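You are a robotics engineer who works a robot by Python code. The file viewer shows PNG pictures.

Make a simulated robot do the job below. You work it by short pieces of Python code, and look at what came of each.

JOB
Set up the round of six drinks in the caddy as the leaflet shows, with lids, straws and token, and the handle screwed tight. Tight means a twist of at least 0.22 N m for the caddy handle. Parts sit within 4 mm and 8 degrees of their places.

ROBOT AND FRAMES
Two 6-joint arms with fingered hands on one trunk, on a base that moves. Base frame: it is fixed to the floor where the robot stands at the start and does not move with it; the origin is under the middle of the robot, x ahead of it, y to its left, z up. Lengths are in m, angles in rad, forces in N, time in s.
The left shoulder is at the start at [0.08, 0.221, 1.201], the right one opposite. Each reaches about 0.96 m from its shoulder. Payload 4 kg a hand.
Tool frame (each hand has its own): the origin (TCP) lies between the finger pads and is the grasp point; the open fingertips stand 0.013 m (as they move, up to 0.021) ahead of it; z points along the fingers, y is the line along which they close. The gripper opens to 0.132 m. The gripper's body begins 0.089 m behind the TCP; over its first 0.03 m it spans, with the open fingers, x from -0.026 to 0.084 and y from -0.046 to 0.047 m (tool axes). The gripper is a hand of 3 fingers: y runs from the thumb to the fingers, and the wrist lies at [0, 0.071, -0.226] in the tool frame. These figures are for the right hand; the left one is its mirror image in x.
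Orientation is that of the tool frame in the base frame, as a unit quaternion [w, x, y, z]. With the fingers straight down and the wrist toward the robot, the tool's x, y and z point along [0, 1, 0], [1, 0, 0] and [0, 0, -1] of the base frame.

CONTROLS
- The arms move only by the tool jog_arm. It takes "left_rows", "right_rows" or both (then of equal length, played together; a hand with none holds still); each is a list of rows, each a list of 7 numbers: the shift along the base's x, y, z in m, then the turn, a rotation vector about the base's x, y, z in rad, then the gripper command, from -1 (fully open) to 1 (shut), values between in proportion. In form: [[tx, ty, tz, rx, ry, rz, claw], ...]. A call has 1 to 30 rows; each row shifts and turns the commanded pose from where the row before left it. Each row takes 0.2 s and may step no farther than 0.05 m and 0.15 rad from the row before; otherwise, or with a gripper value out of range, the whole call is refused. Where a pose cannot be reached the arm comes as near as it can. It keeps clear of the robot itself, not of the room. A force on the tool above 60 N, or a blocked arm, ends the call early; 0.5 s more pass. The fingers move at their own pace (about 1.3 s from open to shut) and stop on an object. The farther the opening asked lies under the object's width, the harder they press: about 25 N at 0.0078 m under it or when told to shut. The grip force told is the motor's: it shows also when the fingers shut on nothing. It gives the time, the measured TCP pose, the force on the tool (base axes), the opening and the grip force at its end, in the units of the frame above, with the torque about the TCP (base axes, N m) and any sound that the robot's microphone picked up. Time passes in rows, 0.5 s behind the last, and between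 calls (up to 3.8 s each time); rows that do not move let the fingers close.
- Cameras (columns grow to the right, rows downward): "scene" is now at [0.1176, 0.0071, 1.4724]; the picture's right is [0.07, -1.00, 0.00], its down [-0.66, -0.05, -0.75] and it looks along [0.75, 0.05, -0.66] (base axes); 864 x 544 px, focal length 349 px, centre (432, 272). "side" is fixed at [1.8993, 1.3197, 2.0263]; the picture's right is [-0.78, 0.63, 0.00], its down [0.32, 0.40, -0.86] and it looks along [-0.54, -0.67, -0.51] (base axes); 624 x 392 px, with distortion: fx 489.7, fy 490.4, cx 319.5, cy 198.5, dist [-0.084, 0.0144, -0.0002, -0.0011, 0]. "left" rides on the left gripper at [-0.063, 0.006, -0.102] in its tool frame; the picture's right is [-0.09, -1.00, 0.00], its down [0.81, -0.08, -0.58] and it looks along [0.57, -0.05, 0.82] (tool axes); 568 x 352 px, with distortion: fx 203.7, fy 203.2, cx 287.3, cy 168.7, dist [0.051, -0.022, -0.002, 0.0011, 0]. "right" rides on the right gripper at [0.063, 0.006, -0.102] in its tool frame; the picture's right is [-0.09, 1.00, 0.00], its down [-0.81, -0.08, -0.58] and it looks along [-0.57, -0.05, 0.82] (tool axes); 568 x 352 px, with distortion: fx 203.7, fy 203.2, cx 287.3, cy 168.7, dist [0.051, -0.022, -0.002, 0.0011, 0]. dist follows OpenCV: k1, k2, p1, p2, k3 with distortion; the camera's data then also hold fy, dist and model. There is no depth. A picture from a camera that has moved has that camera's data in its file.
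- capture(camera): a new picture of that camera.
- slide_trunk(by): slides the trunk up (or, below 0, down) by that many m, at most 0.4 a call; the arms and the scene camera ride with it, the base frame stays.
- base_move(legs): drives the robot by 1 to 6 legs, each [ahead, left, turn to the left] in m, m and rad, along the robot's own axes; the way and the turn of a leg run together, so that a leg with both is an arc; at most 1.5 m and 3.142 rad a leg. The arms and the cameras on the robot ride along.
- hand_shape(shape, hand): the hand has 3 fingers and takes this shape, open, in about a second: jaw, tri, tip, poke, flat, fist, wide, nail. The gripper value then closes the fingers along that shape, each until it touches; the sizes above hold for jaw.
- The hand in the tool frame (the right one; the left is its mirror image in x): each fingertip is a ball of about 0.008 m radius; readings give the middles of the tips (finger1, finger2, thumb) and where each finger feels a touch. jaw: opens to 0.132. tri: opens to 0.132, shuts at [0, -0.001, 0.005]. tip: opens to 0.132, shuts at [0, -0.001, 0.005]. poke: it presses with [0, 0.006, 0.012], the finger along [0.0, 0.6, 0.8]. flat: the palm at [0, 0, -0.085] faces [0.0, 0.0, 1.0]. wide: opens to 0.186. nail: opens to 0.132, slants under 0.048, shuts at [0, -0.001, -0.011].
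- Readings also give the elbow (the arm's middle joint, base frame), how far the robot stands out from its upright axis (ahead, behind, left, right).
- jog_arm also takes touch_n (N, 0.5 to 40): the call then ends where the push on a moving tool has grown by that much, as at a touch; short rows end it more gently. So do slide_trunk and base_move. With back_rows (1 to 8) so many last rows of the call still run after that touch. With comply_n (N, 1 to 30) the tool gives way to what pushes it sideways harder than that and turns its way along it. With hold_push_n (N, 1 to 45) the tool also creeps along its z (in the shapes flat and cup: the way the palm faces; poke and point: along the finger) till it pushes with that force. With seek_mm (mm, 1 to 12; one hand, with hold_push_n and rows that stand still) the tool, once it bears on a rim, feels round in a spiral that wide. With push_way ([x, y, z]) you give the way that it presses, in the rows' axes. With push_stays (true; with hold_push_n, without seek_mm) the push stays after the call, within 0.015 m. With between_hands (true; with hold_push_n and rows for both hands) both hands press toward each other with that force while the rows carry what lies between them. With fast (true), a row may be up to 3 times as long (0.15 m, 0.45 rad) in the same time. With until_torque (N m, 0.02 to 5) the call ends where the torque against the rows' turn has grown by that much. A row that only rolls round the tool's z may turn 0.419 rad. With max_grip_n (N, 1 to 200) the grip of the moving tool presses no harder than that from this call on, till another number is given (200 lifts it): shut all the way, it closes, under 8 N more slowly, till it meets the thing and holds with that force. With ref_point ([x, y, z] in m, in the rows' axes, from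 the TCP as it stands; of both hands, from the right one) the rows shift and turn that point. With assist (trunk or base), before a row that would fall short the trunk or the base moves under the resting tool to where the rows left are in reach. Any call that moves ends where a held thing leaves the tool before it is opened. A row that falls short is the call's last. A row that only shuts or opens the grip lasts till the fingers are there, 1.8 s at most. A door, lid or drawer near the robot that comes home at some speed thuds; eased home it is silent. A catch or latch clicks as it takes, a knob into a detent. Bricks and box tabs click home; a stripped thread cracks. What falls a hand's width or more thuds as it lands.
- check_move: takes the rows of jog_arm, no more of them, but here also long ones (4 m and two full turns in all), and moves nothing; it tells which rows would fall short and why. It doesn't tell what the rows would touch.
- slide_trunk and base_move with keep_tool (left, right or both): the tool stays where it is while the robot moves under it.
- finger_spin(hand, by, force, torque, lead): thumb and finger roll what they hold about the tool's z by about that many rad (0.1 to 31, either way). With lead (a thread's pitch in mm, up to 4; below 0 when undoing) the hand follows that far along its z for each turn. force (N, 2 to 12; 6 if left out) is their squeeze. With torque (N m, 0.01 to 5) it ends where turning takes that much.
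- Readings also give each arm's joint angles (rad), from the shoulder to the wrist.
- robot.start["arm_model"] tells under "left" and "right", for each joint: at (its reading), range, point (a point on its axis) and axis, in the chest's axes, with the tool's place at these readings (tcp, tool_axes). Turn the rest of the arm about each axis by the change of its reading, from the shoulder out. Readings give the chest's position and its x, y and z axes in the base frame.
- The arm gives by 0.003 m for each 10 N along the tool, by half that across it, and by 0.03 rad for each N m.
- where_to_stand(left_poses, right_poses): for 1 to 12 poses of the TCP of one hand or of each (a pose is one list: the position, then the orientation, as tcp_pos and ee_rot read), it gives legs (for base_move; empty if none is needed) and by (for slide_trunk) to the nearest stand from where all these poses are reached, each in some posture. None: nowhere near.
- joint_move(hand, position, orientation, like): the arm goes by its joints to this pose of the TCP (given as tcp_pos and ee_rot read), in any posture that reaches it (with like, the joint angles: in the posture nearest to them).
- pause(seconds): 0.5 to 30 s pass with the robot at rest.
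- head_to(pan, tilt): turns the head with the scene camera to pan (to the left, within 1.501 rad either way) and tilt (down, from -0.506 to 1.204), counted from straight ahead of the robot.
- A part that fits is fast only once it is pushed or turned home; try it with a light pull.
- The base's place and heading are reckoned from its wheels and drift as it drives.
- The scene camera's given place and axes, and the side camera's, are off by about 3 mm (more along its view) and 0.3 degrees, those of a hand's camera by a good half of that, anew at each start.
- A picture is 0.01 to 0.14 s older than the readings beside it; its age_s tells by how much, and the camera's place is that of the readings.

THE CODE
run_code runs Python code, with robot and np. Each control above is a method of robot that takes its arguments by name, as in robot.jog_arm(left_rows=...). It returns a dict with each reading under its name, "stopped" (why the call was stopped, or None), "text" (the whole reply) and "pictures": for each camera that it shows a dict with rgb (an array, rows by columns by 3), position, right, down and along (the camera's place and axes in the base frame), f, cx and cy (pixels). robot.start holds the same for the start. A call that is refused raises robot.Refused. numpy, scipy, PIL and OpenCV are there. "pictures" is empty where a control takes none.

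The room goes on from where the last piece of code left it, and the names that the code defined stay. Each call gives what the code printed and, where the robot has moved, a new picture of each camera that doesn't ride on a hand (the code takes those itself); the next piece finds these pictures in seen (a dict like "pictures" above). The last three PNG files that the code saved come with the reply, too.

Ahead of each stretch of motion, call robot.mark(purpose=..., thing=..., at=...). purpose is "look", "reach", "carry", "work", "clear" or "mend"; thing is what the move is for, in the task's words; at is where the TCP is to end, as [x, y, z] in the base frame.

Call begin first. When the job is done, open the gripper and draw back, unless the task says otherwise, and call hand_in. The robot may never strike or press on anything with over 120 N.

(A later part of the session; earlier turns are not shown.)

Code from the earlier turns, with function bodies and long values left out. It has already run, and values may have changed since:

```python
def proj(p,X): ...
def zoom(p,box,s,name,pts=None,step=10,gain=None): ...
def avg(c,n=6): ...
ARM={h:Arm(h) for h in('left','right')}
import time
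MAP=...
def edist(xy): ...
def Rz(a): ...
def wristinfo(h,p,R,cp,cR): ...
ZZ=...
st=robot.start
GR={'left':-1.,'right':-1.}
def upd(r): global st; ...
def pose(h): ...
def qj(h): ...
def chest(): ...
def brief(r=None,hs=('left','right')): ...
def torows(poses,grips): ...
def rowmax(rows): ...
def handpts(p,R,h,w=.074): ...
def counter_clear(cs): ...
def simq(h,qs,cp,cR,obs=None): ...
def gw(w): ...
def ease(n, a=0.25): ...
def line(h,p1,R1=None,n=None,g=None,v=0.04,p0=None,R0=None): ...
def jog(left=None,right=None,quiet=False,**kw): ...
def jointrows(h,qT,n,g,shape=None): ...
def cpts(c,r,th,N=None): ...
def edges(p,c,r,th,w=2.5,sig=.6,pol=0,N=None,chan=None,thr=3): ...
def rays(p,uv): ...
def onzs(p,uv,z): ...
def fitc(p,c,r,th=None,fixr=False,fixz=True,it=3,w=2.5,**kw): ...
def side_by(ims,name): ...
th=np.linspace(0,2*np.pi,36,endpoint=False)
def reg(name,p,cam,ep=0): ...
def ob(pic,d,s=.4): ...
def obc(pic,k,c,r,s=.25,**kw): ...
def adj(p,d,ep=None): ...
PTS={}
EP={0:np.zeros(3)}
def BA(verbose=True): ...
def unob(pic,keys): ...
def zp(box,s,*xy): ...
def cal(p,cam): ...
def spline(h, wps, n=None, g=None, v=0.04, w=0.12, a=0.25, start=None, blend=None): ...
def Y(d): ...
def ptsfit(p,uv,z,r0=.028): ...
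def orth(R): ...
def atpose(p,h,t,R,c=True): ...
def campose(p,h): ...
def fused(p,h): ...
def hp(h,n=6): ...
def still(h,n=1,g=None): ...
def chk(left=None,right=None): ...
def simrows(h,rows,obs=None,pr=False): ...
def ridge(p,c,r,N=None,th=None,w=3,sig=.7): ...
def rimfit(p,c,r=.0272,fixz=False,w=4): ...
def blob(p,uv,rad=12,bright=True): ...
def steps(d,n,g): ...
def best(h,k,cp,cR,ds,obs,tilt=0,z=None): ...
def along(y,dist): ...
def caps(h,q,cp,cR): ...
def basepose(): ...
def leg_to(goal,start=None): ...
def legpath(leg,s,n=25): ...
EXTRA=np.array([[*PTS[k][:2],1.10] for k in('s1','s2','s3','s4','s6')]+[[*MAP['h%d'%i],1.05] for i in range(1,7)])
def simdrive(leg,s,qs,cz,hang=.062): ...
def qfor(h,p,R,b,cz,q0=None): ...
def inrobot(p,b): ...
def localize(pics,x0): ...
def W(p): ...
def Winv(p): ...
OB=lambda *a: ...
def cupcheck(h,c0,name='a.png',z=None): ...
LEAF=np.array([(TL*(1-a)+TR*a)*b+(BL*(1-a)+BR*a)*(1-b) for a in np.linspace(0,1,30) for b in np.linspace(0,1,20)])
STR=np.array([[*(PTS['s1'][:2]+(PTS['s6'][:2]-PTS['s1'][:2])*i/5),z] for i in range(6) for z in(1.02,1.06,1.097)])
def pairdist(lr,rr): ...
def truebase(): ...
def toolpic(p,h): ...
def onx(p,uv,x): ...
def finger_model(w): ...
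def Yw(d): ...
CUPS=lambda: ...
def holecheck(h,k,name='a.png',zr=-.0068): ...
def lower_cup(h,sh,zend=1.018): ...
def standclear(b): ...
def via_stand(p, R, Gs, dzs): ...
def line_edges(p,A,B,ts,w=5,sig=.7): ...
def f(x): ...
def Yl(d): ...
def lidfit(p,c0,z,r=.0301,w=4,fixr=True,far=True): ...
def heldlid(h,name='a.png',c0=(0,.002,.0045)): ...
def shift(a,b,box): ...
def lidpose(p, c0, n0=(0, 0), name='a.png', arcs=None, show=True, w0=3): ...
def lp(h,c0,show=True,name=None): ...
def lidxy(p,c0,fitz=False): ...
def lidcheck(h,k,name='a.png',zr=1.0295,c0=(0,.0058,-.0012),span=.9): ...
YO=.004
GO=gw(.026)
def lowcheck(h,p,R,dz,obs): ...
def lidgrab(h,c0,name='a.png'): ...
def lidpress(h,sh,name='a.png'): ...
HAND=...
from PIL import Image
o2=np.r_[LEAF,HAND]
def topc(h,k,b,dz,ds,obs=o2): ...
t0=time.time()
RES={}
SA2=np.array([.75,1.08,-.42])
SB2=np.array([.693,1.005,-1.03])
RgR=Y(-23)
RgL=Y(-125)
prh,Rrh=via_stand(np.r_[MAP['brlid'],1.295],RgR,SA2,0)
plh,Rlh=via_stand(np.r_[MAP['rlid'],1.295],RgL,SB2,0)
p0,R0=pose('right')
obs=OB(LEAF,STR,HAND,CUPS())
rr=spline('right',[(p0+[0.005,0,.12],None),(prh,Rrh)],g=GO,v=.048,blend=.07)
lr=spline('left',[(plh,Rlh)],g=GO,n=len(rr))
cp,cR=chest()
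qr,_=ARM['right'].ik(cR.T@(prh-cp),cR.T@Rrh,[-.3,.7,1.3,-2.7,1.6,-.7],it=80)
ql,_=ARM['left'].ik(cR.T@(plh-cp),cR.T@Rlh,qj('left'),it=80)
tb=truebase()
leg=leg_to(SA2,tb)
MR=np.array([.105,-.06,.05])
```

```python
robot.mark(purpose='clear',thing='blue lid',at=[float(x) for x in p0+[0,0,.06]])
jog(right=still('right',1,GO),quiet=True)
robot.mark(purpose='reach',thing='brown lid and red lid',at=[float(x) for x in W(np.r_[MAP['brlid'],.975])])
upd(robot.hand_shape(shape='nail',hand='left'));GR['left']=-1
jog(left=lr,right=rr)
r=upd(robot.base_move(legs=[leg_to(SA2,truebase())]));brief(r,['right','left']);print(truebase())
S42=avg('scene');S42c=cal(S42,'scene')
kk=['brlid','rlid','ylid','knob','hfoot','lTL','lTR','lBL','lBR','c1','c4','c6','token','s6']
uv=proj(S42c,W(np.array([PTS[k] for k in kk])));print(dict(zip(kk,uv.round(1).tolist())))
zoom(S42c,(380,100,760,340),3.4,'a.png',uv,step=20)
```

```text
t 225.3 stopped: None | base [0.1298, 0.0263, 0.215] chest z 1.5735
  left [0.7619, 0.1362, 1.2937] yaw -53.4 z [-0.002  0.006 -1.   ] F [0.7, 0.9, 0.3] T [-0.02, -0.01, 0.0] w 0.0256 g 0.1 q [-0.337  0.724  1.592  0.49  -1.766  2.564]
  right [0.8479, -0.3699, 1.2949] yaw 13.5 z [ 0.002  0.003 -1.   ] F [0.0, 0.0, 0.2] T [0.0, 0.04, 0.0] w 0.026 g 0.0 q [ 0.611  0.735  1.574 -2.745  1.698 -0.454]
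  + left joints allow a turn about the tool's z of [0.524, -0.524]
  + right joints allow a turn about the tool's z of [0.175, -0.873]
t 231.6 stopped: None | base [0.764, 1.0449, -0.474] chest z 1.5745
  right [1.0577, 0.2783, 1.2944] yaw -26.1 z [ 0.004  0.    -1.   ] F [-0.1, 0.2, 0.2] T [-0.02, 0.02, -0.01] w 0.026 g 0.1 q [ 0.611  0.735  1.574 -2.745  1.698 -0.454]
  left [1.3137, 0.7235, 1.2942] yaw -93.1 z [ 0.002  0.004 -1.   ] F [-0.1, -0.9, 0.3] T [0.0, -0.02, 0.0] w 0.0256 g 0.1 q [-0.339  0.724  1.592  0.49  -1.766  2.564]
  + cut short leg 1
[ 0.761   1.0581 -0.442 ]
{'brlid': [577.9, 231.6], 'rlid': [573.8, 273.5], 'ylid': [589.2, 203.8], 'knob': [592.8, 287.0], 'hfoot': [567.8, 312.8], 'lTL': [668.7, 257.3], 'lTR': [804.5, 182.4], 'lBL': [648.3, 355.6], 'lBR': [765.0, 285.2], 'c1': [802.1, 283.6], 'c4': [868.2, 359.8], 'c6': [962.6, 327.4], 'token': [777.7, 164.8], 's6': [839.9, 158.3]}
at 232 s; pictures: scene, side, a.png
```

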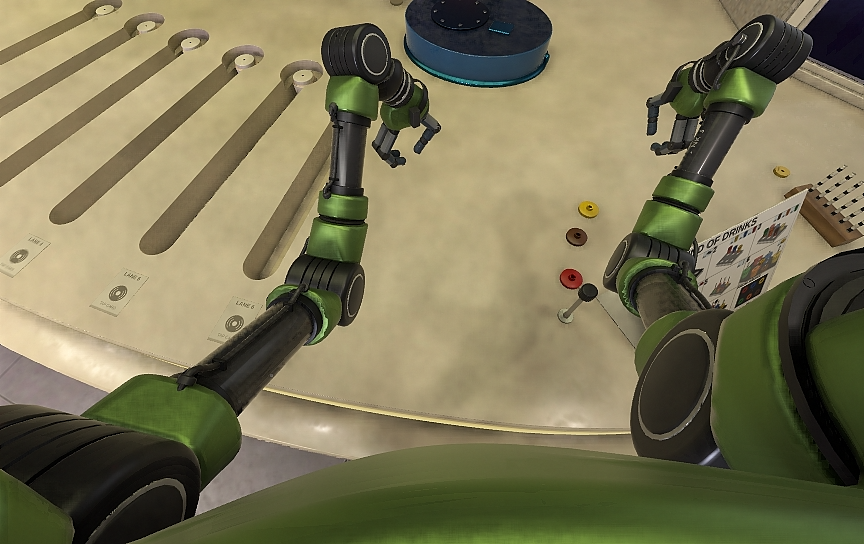

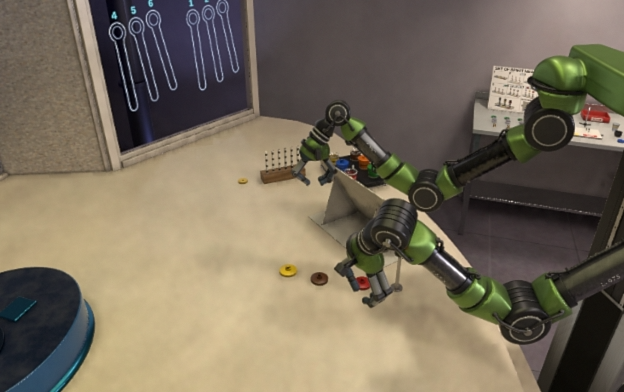

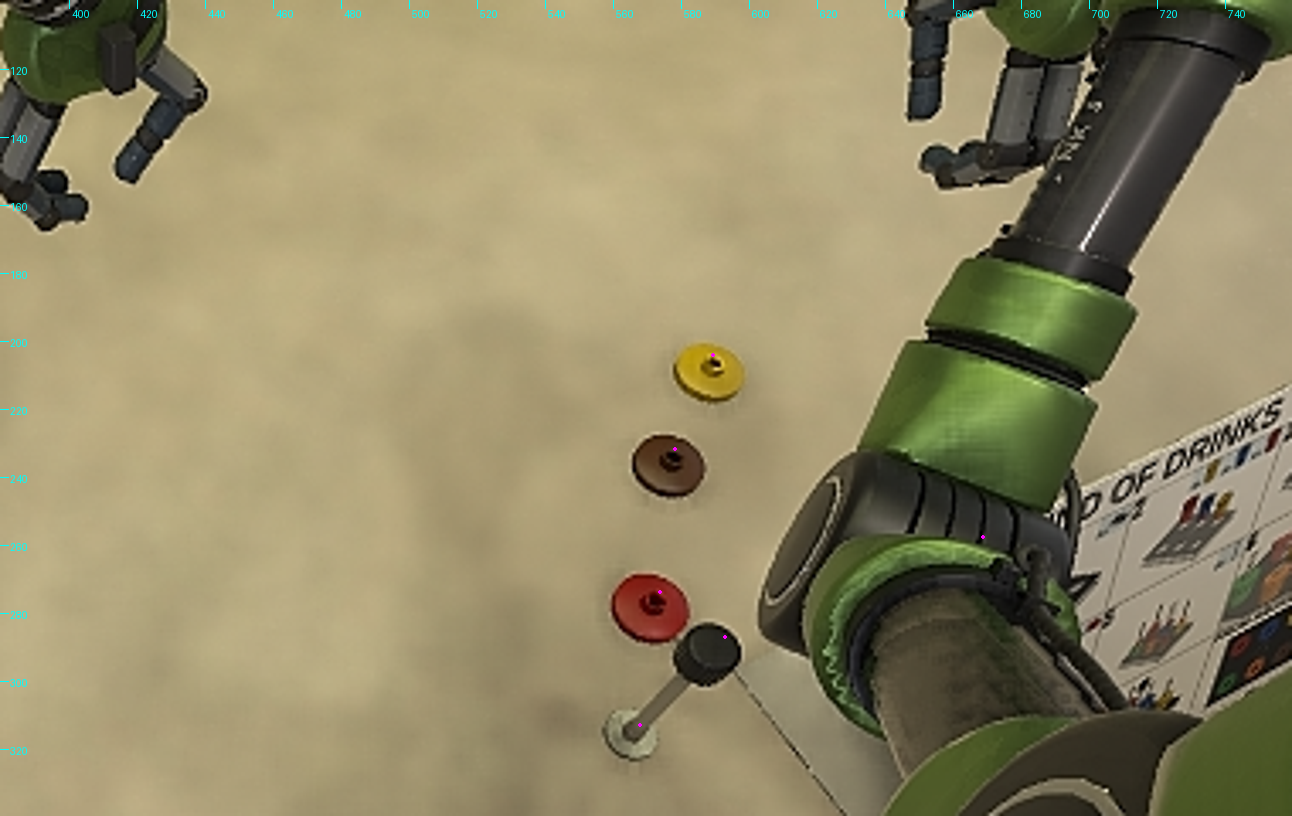

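```python
print(r['text'][:900])
reg('S42',S42,'scene',6)
f_=lambda x,y:(380+x/3.4-.5,100+y/3.4-.5)
ob('S42',{'ylid':f_(715,363),'brlid':f_(673,458),'rlid':f_(655,600),'knob':f_(711,648)})
ob('S42',{'token':(781.5,171),'lTR':(807,188.5)},.8)
EP[6]=localize(['S42'],EP[5]);DR=EP[6];print(truebase(),standclear(truebase()))
R42=hp('right');c0=np.r_[W(PTS['brlid'])[:2],.9605];uv=proj(R42,c0)[0];print(c0,uv)
c,m,n=lidxy(R42,c0);print(c,m,n)
zoom(R42,(150,0,450,200),4,'a.png',np.r_[proj(R42,cpts(c,.0301,th)),proj(R42,W(np.array([PTS[k] for k in kk])))])
zoom(S42c,(700,130,864,260),6,'b.png',proj(S42c,W(np.array([PTS[k] for k in kk]))))
```

```text
clock: 231.6
left_tcp_pos: [1.3137, 0.7235, 1.2942]
left_ee_rot: [0.001, 0.027, 1.0, 0.002]
left_force: [-0.1, -0.9, 0.3]
left_torque: [0.0, -0.02, 0.0]
left_width: 0.0256
left_grasp_force: 0.1
left_shape: nail
left_fingertips: [[-0.0125, 0.0211, -0.0106], [0.012, 0.0202, -0.0109], [0.0001, -0.0217, -0.0115]]
left_joint angles: [-0.339, 0.724, 0.0, 1.592, 0.49, -1.766, 2.564]
left_elbow: [1.1259, 0.9994, 1.3201]
right_tcp_pos: [1.0577, 0.2783, 1.2944]
right_ee_rot: [0.002, -0.529, 0.849, -0.001]
right_force: [-0.1, 0.2, 0.2]
right_torque: [-0.02, 0.02, -0.01]
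right_width: 0.026
right_grasp_force: 0.1
right_shape: nail
right_fingertips: [[0.012, 0.0209, -0.0112], [-0.0118, 0.0208, -0.0112], [-0.0003, -0.0216, -0.012]]
right_joint angles: [0.611, 0.735, 0.0, 1.574, -2.745, 1.698, -0.454]
right_elbow: [0.861, 0.5597, 1.3206]
trunk travel left (down, up): [-0.826, 0.014]
robot x, y, heading:
drift [ 0.0454 -0.044   0.0563] res []
[ 0.7494  1.0423 -0.4177] (np.float64(0.045), np.float64(0.055))
[1.0696 0.3187 0.9605] [291.4288  85.0165]
[1.0694 0.3171 0.9605] 0.25 [21, 14]
at 232 s; pictures: a.png, b.png
```

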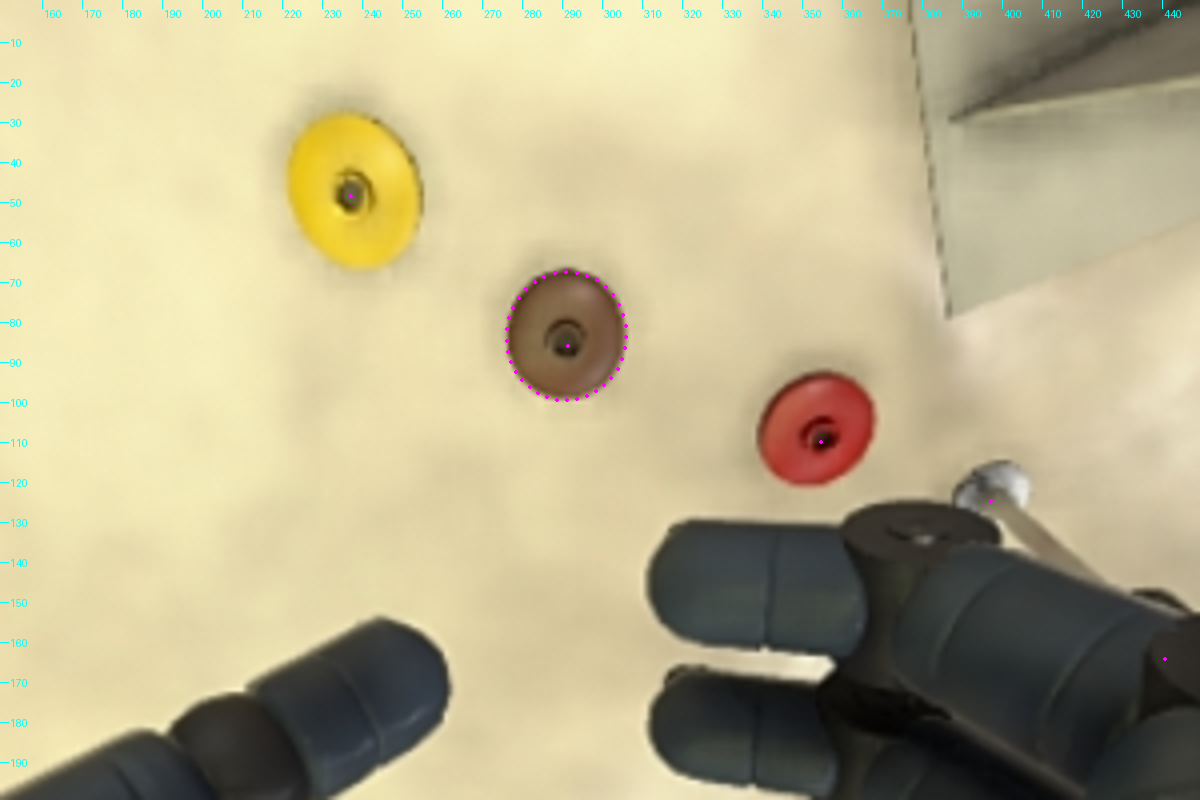

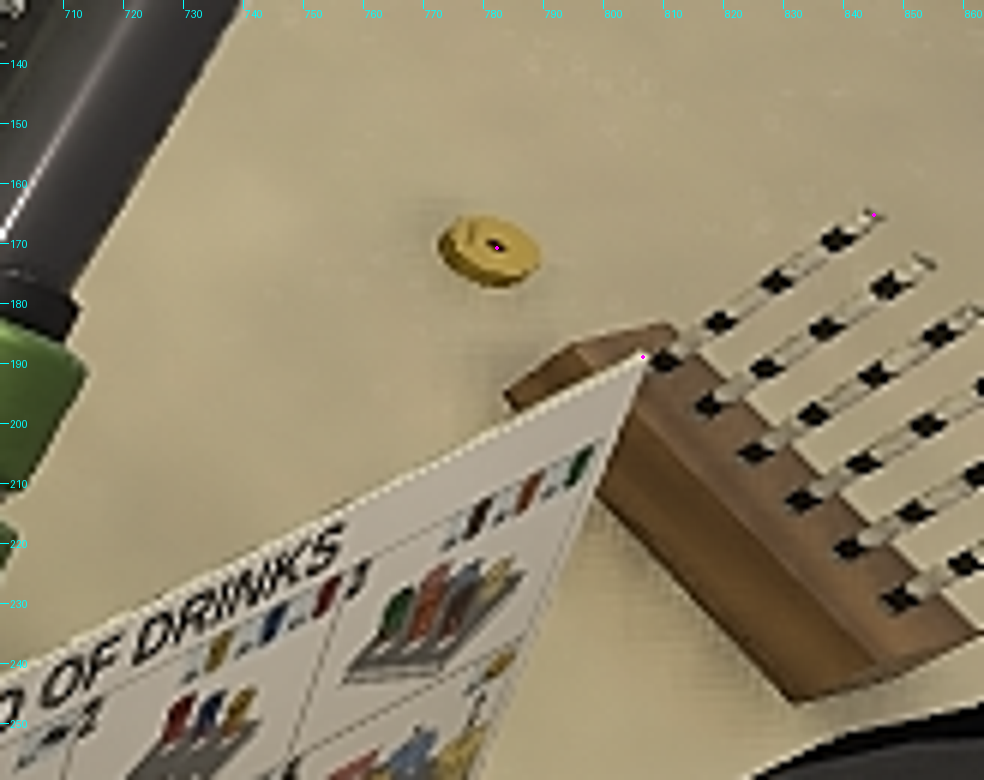

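```python
print(r['text'][880:])
obs=OB(LEAF,HAND);p0,R0=pose('right');cp,cR=chest()
for yw in(-30,-26,-20,-12):
    Rg=Y(yw);pg=np.r_[c[:2],.959]-Rg@[0,YO,0]
    rr=spline('right',[(pg+[0,0,.2],Rg),(pg,None)],g=GO,v=.045,blend=.06)
    print(yw,'wd',wristinfo('right',pg,Rg,cp,cR));simrows('right',rr,obs)
print(robot.check_move(right_rows=rr)['text'][:600])
```

```text
robot x, y, heading: [0.764, 1.0449, -0.474]
stands out: [0.719, 0.29, 0.308, 0.632]
chest position: [0.764, 1.0361, 1.5745]
chest axes: [[0.8886, -0.4587, -0.0027], [0.4587, 0.8886, 0.0025], [0.0013, -0.0034, 1.0]]
head pan, tilt: [-0.122, 1.08]
cut short: leg 1
-30 wd 0.6599160906264487
right 11 rows (np.float64(0.039), np.float64(0.018)) joint margin 0.04 clear 0.039 ikerr 0.0000 arm low 1.149 [ 0.54  0.45  1.04 -2.74  0.89 -0.65]
-26 wd 0.6618309741836298
right 11 rows (np.float64(0.039), np.float64(0.001)) joint margin 0.08 clear 0.040 ikerr 0.0000 arm low 1.149 [ 0.55  0.46  1.03 -2.69  0.92 -0.75]
-20 wd 0.6651664108689038
right 11 rows (np.float64(0.039), np.float64(0.029)) joint margin 0.11 clear 0.041 ikerr 0.0000 arm low 1.149 [ 0.56  0.47  1.   -2.62  0.96 -0.88]
-12 wd 0.670407065545923
right 11 rows (np.float64(0.039), np.float64(0.067)) joint margin 0.12 clear 0.045 ikerr 0.0000 arm low 1.149 [ 0.57  0.49  0.96 -2.55  1.03 -1.04]
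every row is in reach
right fingertips at the last pose, as now bent (base frame): [[1.051, 0.31, 0.971], [1.056, 0.334, 0.971], [1.096, 0.313, 0.972]]
at 232 s; pictures: scene, side
```

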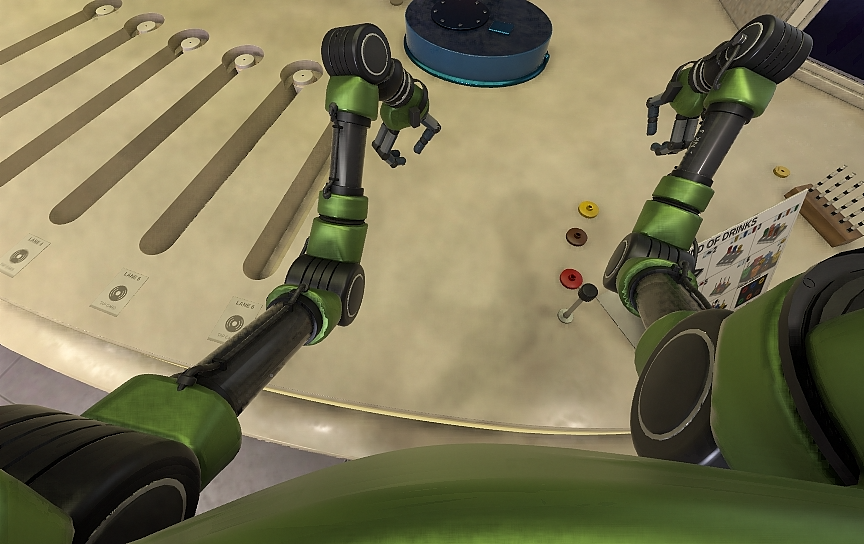

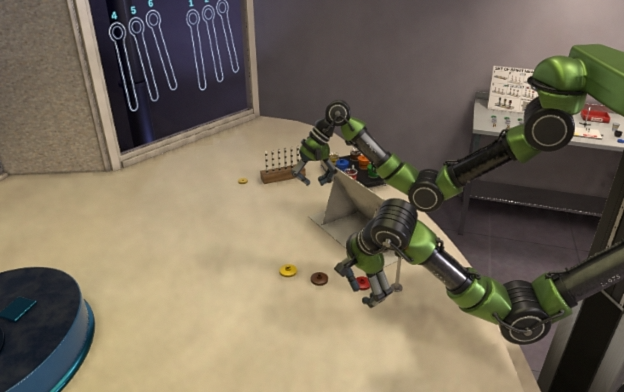

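```python
Rg=Y(-12);pg=np.r_[c[:2],.978]-Rg@[0,YO,0]
rr=spline('right',[(pg+[0,0,.18],Rg),(pg,None)],g=GO,v=.04,blend=.06);simrows('right',rr,obs)
robot.mark(purpose='reach',thing='brown lid',at=[float(pg[0]),float(pg[1]),.959])
jog(right=rr)
R43=lidgrab('right',c)
```

```text
right 11 rows (np.float64(0.037), np.float64(0.063)) joint margin 0.12 clear 0.049 ikerr 0.0000 arm low 1.165 [ 0.57  0.48  1.04 -2.57  1.08 -1.  ]
t 234.2 stopped: None | base [0.764, 1.0449, -0.474] chest z 1.5733
  right [1.0738, 0.3185, 0.9807] yaw -11.9 z [-0.002 -0.001 -1.   ] F [0.3, -0.4, 0.4] T [0.0, 0.02, 0.01] w 0.026 g 0.0 q [ 0.572  0.471  1.066 -2.578  1.098 -0.99 ]
  + right joints allow a turn about the tool's z of [0.349, -1.047]
lid [1.069  0.3176 0.9605] 0.11 [21, 14] tool [0.0023 0.0039 0.0194] tcp [1.0734 0.3191 0.9799]
corr [-0.0005 -0.0023]
t 236.1 stopped: stopped in row 6 (right hand): the force on the tool changed by as much as was asked; the commanded pose now lies on the row's line, as far along as the tool got | base [0.7641, 1.0449, -0.474] chest z 1.5734
  right [1.0749, 0.3142, 0.9595] yaw -11.9 z [-0.002 -0.001 -1.   ] F [0.7, 0.4, 1.6] T [0.0, -0.03, 0.04] w 0.0264 g 0.1 q [ 0.576  0.497  0.967 -2.552  1.037 -1.04 ]
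  + right_touch [None, None, [-0.0007, -0.0209, -0.0021]]
  + right joints allow a turn about the tool's z of [0.349, -0.873]
  + stopped in row 6 (right hand) the force on the tool changed by as much as was asked; the commanded pose now lies on the row's line, as far along as the tool got
t 238.1 stopped: None | base [0.764, 1.0449, -0.474] chest z 1.5744
  right [1.0732, 0.3157, 0.9586] yaw -11.9 z [-0.002 -0.001 -1.   ] F [-0.1, -0.3, 2.9] T [0.02, 0.05, 0.0] w 0.0097 g 3.1 q [ 0.576  0.496  0.967 -2.553  1.037 -1.04 ]
  + left_mean force [-0.19, -0.06, 0.07]
  + right_mean force [-0.18, -0.09, 2.23]
  + right_touch [[0.0069, 0.0102, -0.0044], [-0.0075, 0.011, -0.0037], [-0.0009, -0.0049, -0.008]]
  + right joints allow a turn about the tool's z of [0.349, -0.873]
[[0.0118, 0.016, -0.0108], [-0.0118, 0.0176, -0.0113], [0.0001, -0.0109, -0.0117]]
held [-0.0008  0.0058 -0.002 ] 0.08 [21, 13]
at 238 s; pictures: scene, side, a.png
```

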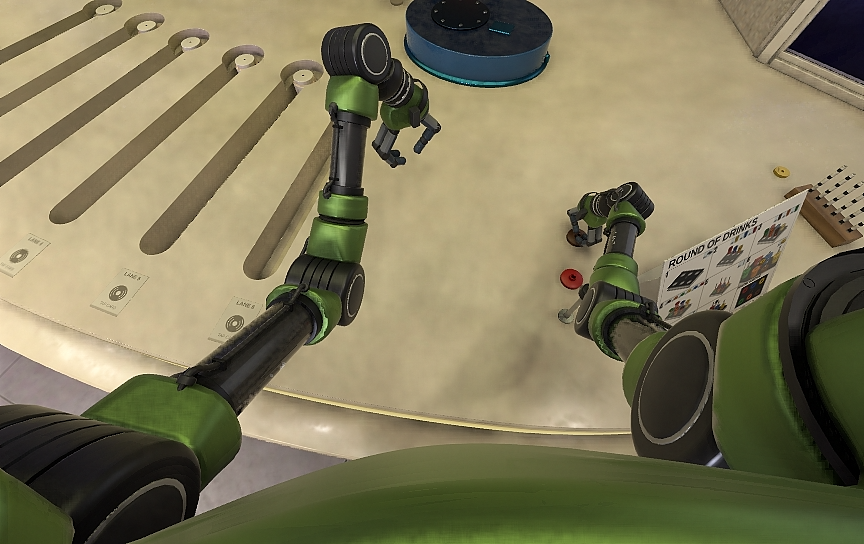

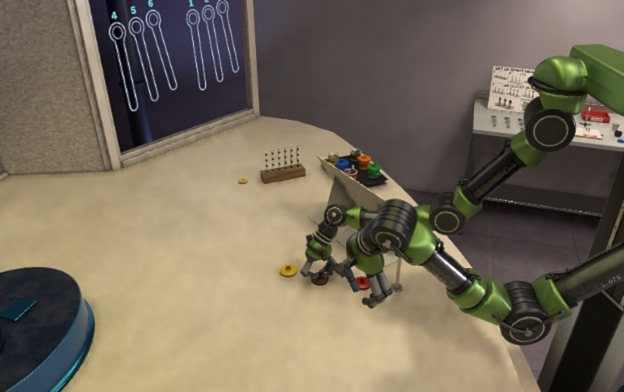

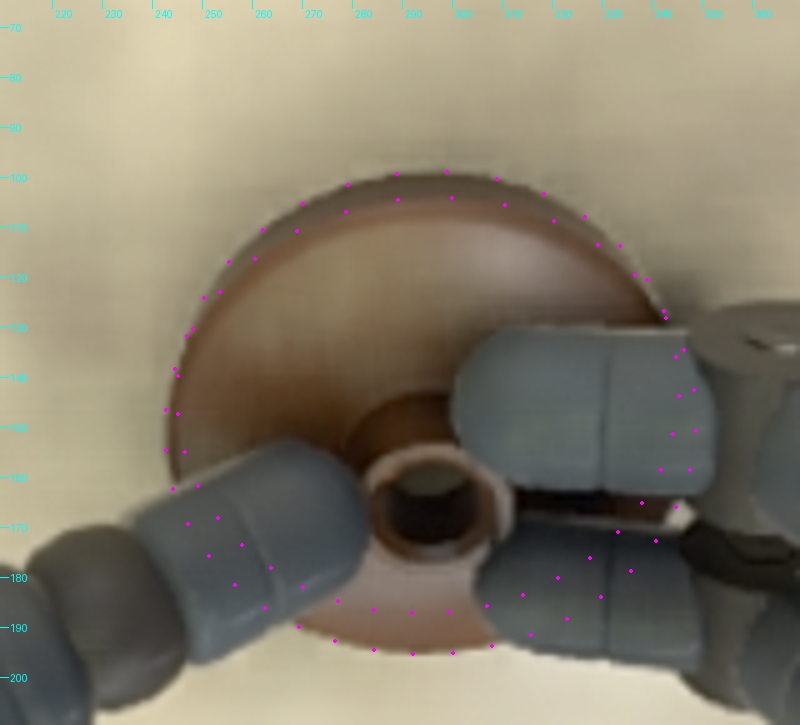

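```python
p0,R0=pose('right');tb=truebase()
pu=np.r_[p0[:2]+[0,-.015],1.305]
rr=spline('right',[(p0+[0,0,.15],None),(pu,None)],v=.036);simrows('right',rr,obs)
cp,cR=chest();qr,_=ARM['right'].ik(cR.T@(pu-cp),cR.T@R0,qj('right'),it=80);print(qr)
SB2=np.array([.686,1.008,-1.03])
leg=leg_to(SB2,tb);simdrive(leg,tb,{'left':qj('left'),'right':qr},1.574,hang=.02)
print(np.array([standclear(b) for b in legpath(leg,tb)])[::3].T)
print(topc('left','rlid',SB2,.372,[20,32,45,60]))
assert chk(None,rr)
robot.mark(purpose='carry',thing='brown lid',at=[float(x) for x in pu])
jog(right=rr)
def held(h,c0=(0,.0045,-.001)):
    p=hp(h);c,m,n=lidxy(p,p['t']+p['R']@np.array(c0),True);c,m,n=lidxy(p,c,True);o=p['R'].T@(c-p['t']);print(h,'held',o,m,n);return o
held('right')
```

```text
right 13 rows (np.float64(0.034), np.float64(0.0)) joint margin 0.22 clear 0.047 ikerr 0.0000 arm low 1.156 [ 0.59  0.75  1.56 -2.63  1.78 -0.6 ]
[ 0.587   0.754   1.5648 -2.6251  1.7841 -0.6048]
leg [-0.025 -0.069 -0.612] centre-edge 0.171 base-foot 0.021 column-ledge 0.058 {'left': 0.099, 'right': 0.065}
[[0.045 0.053 0.063 0.076 0.074 0.067 0.066 0.064 0.066]
 [0.055 0.065 0.076 0.087 0.087 0.082 0.078 0.074 0.071]]
(60, np.float64(0.705), 0.049, 0.59, -82)
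t 241.2 stopped: None | base [0.7641, 1.0449, -0.474] chest z 1.5739
  right [1.0716, 0.2994, 1.3041] yaw -11.9 z [-0.002 -0.001 -1.   ] F [0.4, 0.4, -0.2] T [0.01, -0.05, 0.0] w 0.0092 g 2.6 q [ 0.592  0.754  1.571 -2.623  1.789 -0.606]
  + right_touch [[0.0077, 0.0101, -0.0058], [-0.0072, 0.0104, -0.0058], [0.0007, -0.0041, -0.0091]]
  + right joints allow a turn about the tool's z of [0.349, -0.524]
right held [-0.0005  0.0047 -0.0013] 0.07 [19, 13]
at 241 s; pictures: scene, side
```

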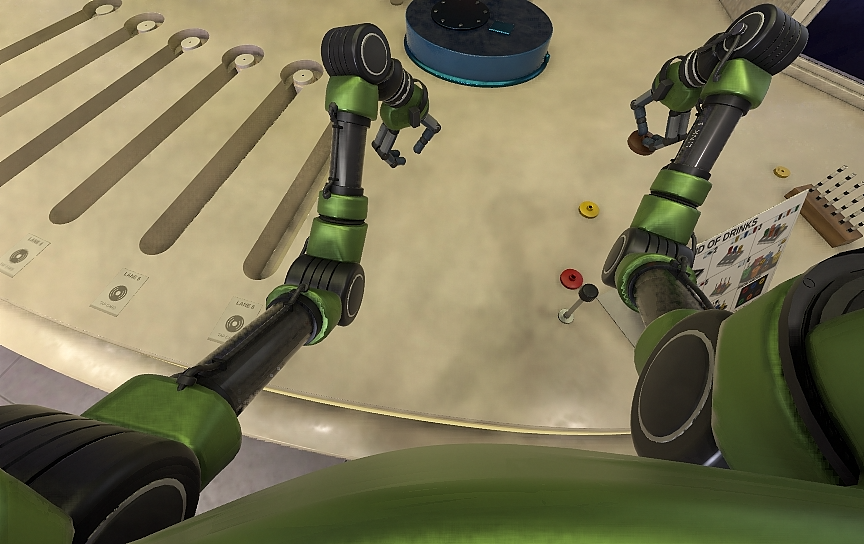

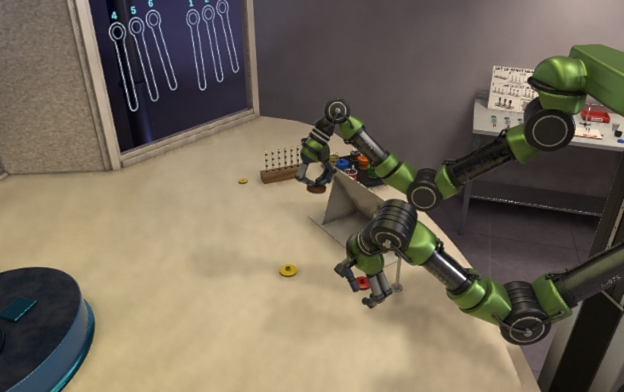

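```python
robot.mark(purpose='reach',thing='red lid',at=[float(x) for x in W(np.r_[MAP['rlid'],.959])])
r=upd(robot.base_move(legs=[leg]));brief(r,['right','left']);print(truebase())
held('right')
S44=avg('scene');S44c=cal(S44,'scene')
kk=['rlid','ylid','knob','hfoot','lTL','lTR','lBL','lBR','c1','c4','c6','token','s6']
uv=proj(S44c,W(np.array([PTS[k] for k in kk])));print(dict(zip(kk,uv.round(1).tolist())))
zoom(S44c,(340,120,720,360),3.4,'a.png',uv,step=20)
L44=hp('left');c0=np.r_[W(PTS['rlid'])[:2],.9605];uv=proj(L44,c0)[0];print(c0,uv)
zoom(L44,(130,0,430,200),4,'b.png',np.r_[proj(L44,cpts(c0,.0301,th)),proj(L44,W(np.array([PTS[k] for k in kk])))])
```

```text
t 244.1 stopped: None | base [0.6976, 1.0104, -1.107] chest z 1.5743
  right [0.5172, 0.2282, 1.3024] yaw -47.7 z [-0.004  0.    -1.   ] F [0.6, 0.2, 0.3] T [-0.02, 0.02, -0.01] w 0.0091 g 2.8 q [ 0.59   0.752  1.573 -2.623  1.791 -0.604]
  left [0.9596, 0.4318, 1.2939] yaw -128.8 z [ 0.003  0.003 -1.   ] F [-0.1, -0.6, 0.8] T [0.01, 0.0, -0.02] w 0.0255 g 0.0 q [-0.337  0.724  1.592  0.49  -1.766  2.564]
  + right_touch [[0.0071, 0.0096, -0.0061], [-0.0075, 0.0105, -0.0061], [0.001, -0.0028, -0.0088]]
[ 0.685   1.0041 -1.0507]
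right held [-0.0006  0.0045 -0.0005] 0.06 [19, 12]
{'rlid': [408.7, 240.2], 'ylid': [392.7, 174.6], 'knob': [418.9, 245.0], 'hfoot': [420.7, 275.7], 'lTL': [455.9, 190.6], 'lTR': [522.8, 85.1], 'lBL': [496.7, 273.2], 'lBR': [547.8, 172.8], 'c1': [568.4, 159.0], 'c4': [628.9, 190.9], 'c6': [666.8, 138.9], 'token': [514.6, 77.2], 's6': [544.7, 55.5]}
[0.9802 0.4305 0.9605] [281.8556  53.5254]
at 244 s; pictures: scene, side, a.png, b.png
```

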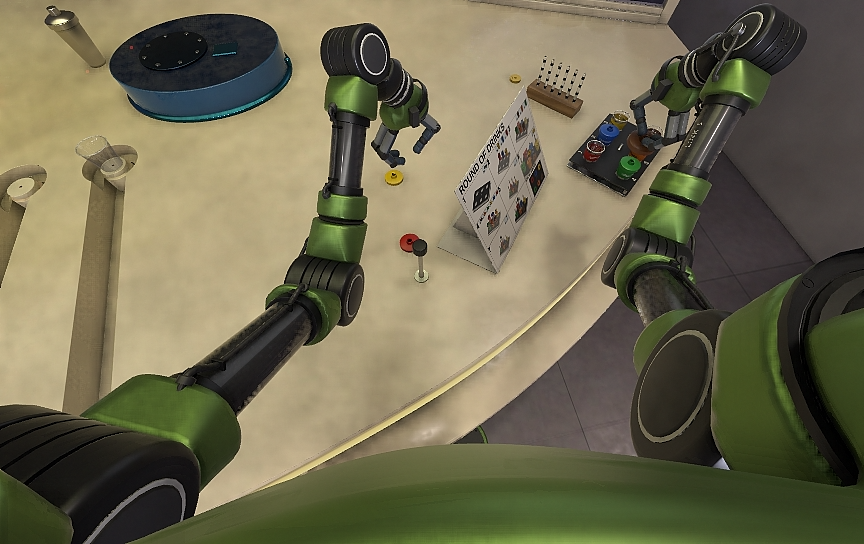

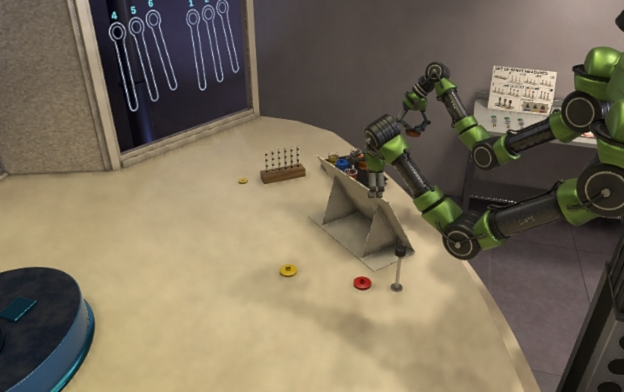

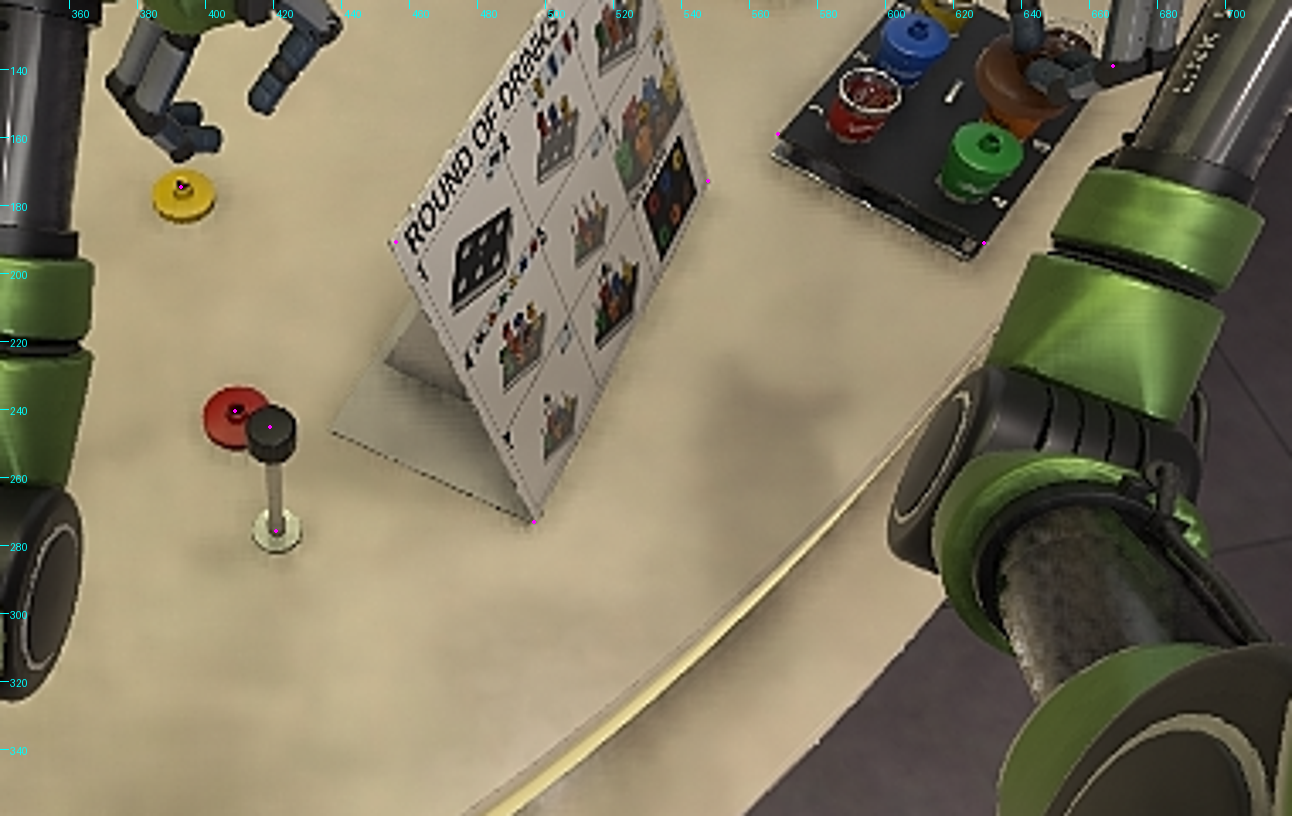

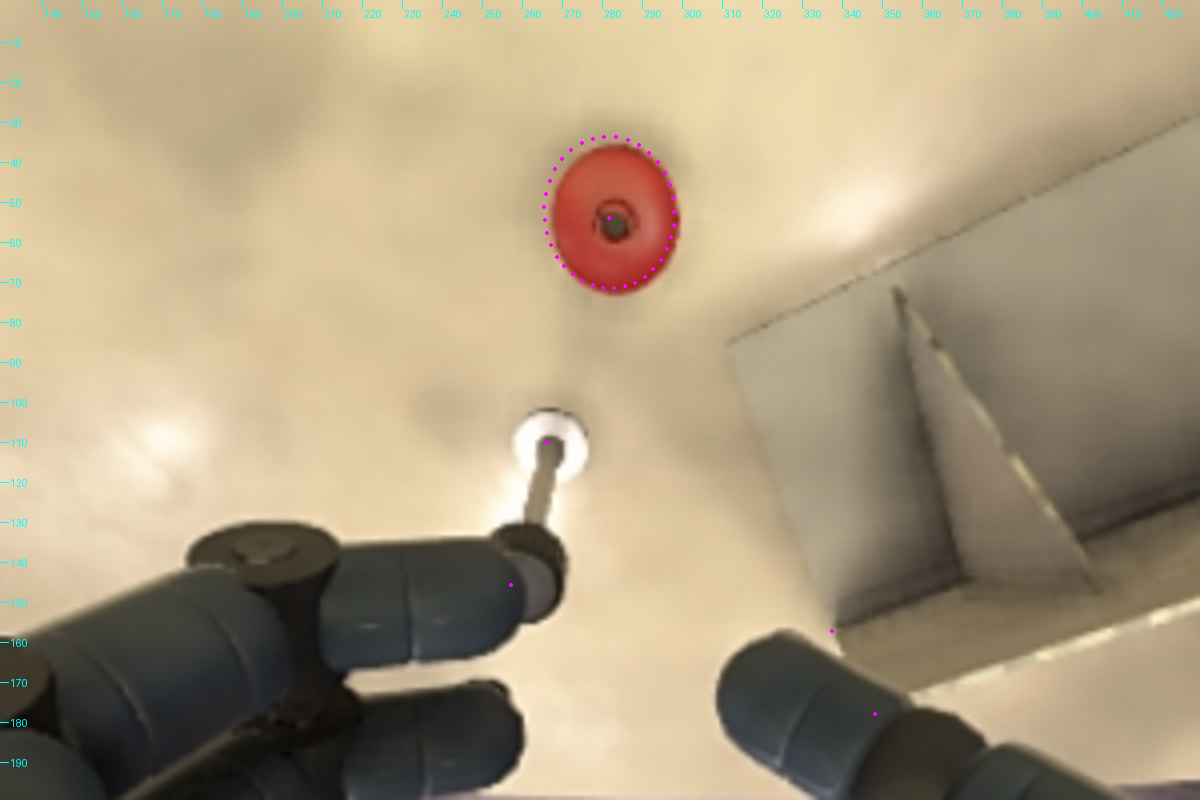

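```python
R44=hp('right')
a=zoom(R43,(240,90,360,205),5,None,gain=.7);b_=zoom(R44,(240,90,360,205),5,None,gain=.7)
im=Image.new('RGB',(a.width*2,a.height));im.paste(a,(0,0));im.paste(b_,(a.width,0));im.save('a.png')
c,m,n=lidxy(L44,c0);c,m,n=lidxy(L44,c);print(c,m,n)
reg('S44',S44,'scene',7);f_=lambda x,y:(340+x/3.4-.5,120+y/3.4-.5)
ob('S44',{'ylid':f_(183,185),'rlid':f_(236,410),'knob':f_(272,426),'hfoot':f_(277,530),'lBL':f_(535,521),'c1':f_(779,135),'c4':f_(985,243)})
EP[7]=localize(['S44'],EP[6]);DR=EP[7];print(truebase(),W(PTS['rlid']))
obs=OB(LEAF,HAND);p0,R0=pose('left');cp,cR=chest()
for yw in(-115,-129,-140,-150):
    Rg=Y(yw);pg=np.r_[c[:2],.959]-Rg@[0,YO,0]
    lr=spline('left',[(pg+[0,0,.22],Rg),(pg,None)],g=GO,v=.04,blend=.06)
    print(yw,'wd',wristinfo('left',pg,Rg,cp,cR),'knob in tool',Rg.T@(W(PTS['knob'])-pg));simrows('left',lr,obs)
```

```text
[0.9761 0.43   0.9605] 0.11 [21, 14]
drift [ 0.0466 -0.0443  0.0581] res []
[ 0.6844  1.0049 -1.0489] [0.9797 0.4291 0.9685]
-115 wd 0.6765806864250219 knob in tool [ 0.0982  0.0562 -0.1568]
left 12 rows (np.float64(0.035), np.float64(0.067)) joint margin 0.27 clear 0.038 ikerr 0.0000 arm low 1.149 [-0.33  0.52  0.91  0.47 -0.88  2.37]
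-129 wd 0.6852932979696335 knob in tool [ 0.1079  0.0309 -0.1568]
left 12 rows (np.float64(0.035), np.float64(0.002)) joint margin 0.27 clear 0.042 ikerr 0.0000 arm low 1.149 [-0.31  0.57  0.84  0.61 -0.99  2.07]
-140 wd 0.693876055763158 knob in tool [ 0.1111  0.0099 -0.1568]
left 12 rows (np.float64(0.035), np.float64(0.054)) joint margin 0.26 clear 0.045 ikerr 0.0000 arm low 1.149 [-0.3   0.61  0.76  0.68 -1.08  1.86]
-150 wd 0.7026741125669069 knob in tool [ 0.1104 -0.0095 -0.1568]
left 12 rows (np.float64(0.036), np.float64(0.098)) joint margin 0.26 clear 0.045 ikerr 0.0000 arm low 1.149 [-0.29  0.67  0.66  0.72 -1.17  1.67]
at 244 s; pictures: a.png
```

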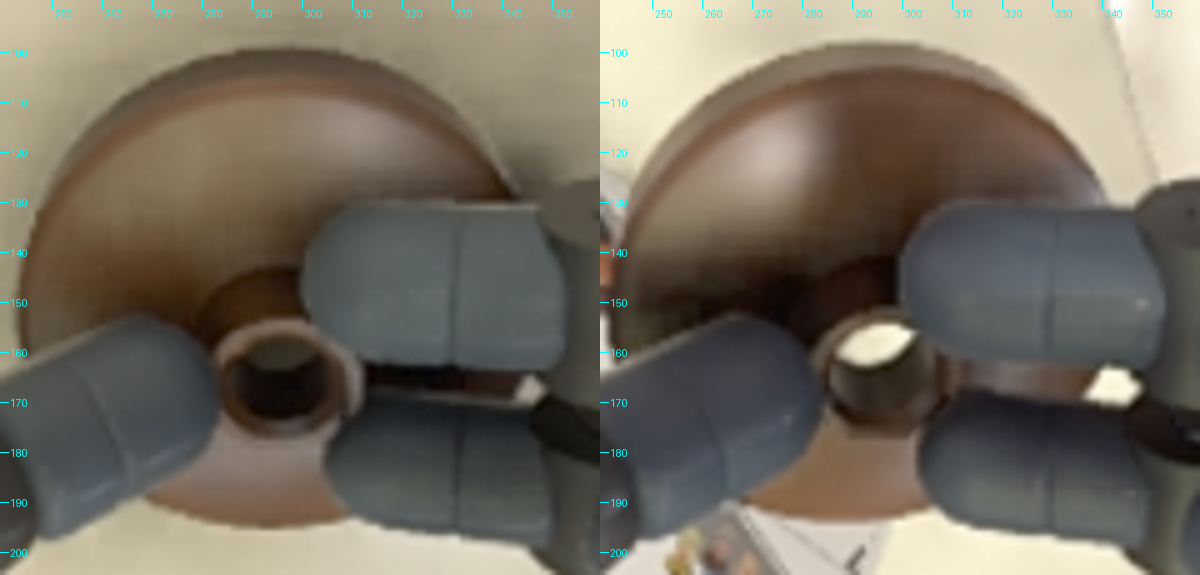

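```python
Rg=Y(-134);pg=np.r_[c[:2],.977]-Rg@[0,YO,0]
lr=spline('left',[(pg+[0,0,.22],Rg),(pg,None)],g=GO,v=.044,blend=.06);simrows('left',lr,obs)
robot.mark(purpose='reach',thing='red lid',at=[float(pg[0]),float(pg[1]),.959])
jog(left=lr,right=still('right',1,1.),max_grip_n=2)
held('right');print(st['right_fingertips'])
p=hp('left');c1,m,n=lidxy(p,c);print(c1,m,n,p['R'].T@(c1-p['t']))
zoom(p,(200,50,370,210),5,'a.png',proj(p,np.r_[cpts(c1,.0301,th),cpts(c1-[0,0,.0083],.0301,th)]),gain=.7)
```

```text
left 10 rows (np.float64(0.04), np.float64(0.032)) joint margin 0.27 clear 0.044 ikerr 0.0000 arm low 1.167 [-0.3   0.57  0.89  0.63 -1.09  2.02]
t 246.5 stopped: None | base [0.6976, 1.0104, -1.107] chest z 1.5743
  left [0.9755, 0.4297, 0.9777] yaw -134.2 z [ 0.003  0.001 -1.   ] F [0.5, -0.1, -0.6] T [0.0, -0.03, -0.05] w 0.0255 g 0.2 q [-0.304  0.552  0.932  0.616 -1.107  2.026]
  right [0.5159, 0.2288, 1.3051] yaw -47.7 z [-0.004  0.    -1.   ] F [-0.1, -0.2, -0.1] T [-0.01, -0.03, -0.01] w 0.0088 g 1.8 q [ 0.59   0.752  1.573 -2.623  1.789 -0.604]
  + right_touch [[0.0067, 0.0095, -0.0052], [-0.0073, 0.0112, -0.0061], [0.0007, -0.0041, -0.0088]]
  + left joints allow a turn about the tool's z of [0.698, -0.698]
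  + right joints allow a turn about the tool's z of [0.349, -0.524]
right held [-0.0006  0.0045 -0.0003] 0.08 [20, 13]
[[0.0112, 0.015, -0.0103], [-0.0123, 0.0155, -0.0104], [0.0, -0.0107, -0.0117]]
[0.9763 0.43   0.9605] 0.07 [21, 14] [-0.0007  0.0015  0.0183]
at 246 s; pictures: scene, side, a.png
```

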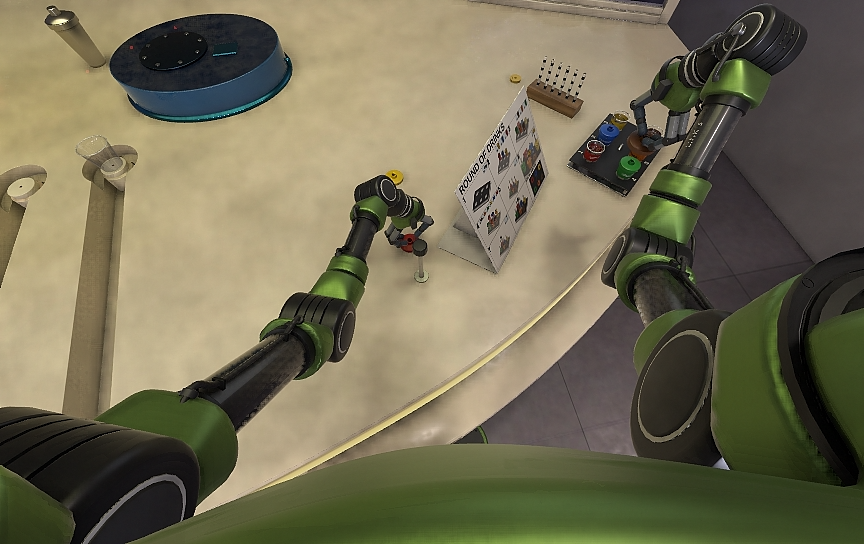

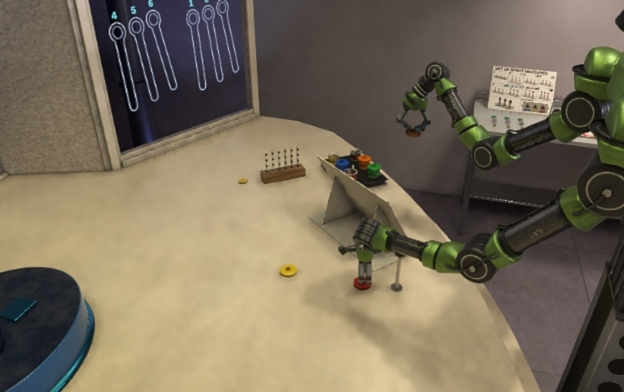

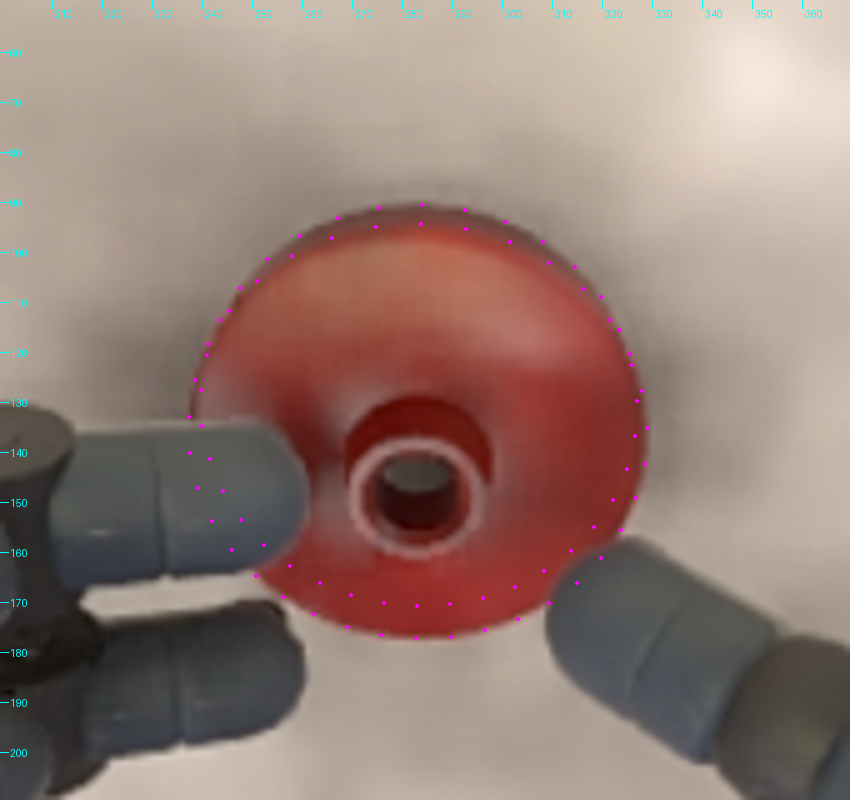

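```python
ims=[]
for h in('left','right'):
    p=hp(h);T_=np.array(st[h+'_fingertips']);pts=[]
    for t_ in T_:
        c_=p['t']+p['R']@t_;v=c_-p['position'];v/=np.linalg.norm(v);u=np.cross(v,[1,0,0]);u/=np.linalg.norm(u);w=np.cross(v,u)
        pts+=[c_+.008*(np.cos(a)*u+np.sin(a)*w) for a in np.linspace(0,6.28,20)]
    ims.append(zoom(p,(220,115,350,215),5,None,proj(p,np.array(pts)),gain=.7))
im=Image.new('RGB',(ims[0].width*2,ims[0].height));im.paste(ims[0],(0,0));im.paste(ims[1],(ims[0].width,0));im.save('a.png')
```

```text
at 246 s; pictures: a.png
```

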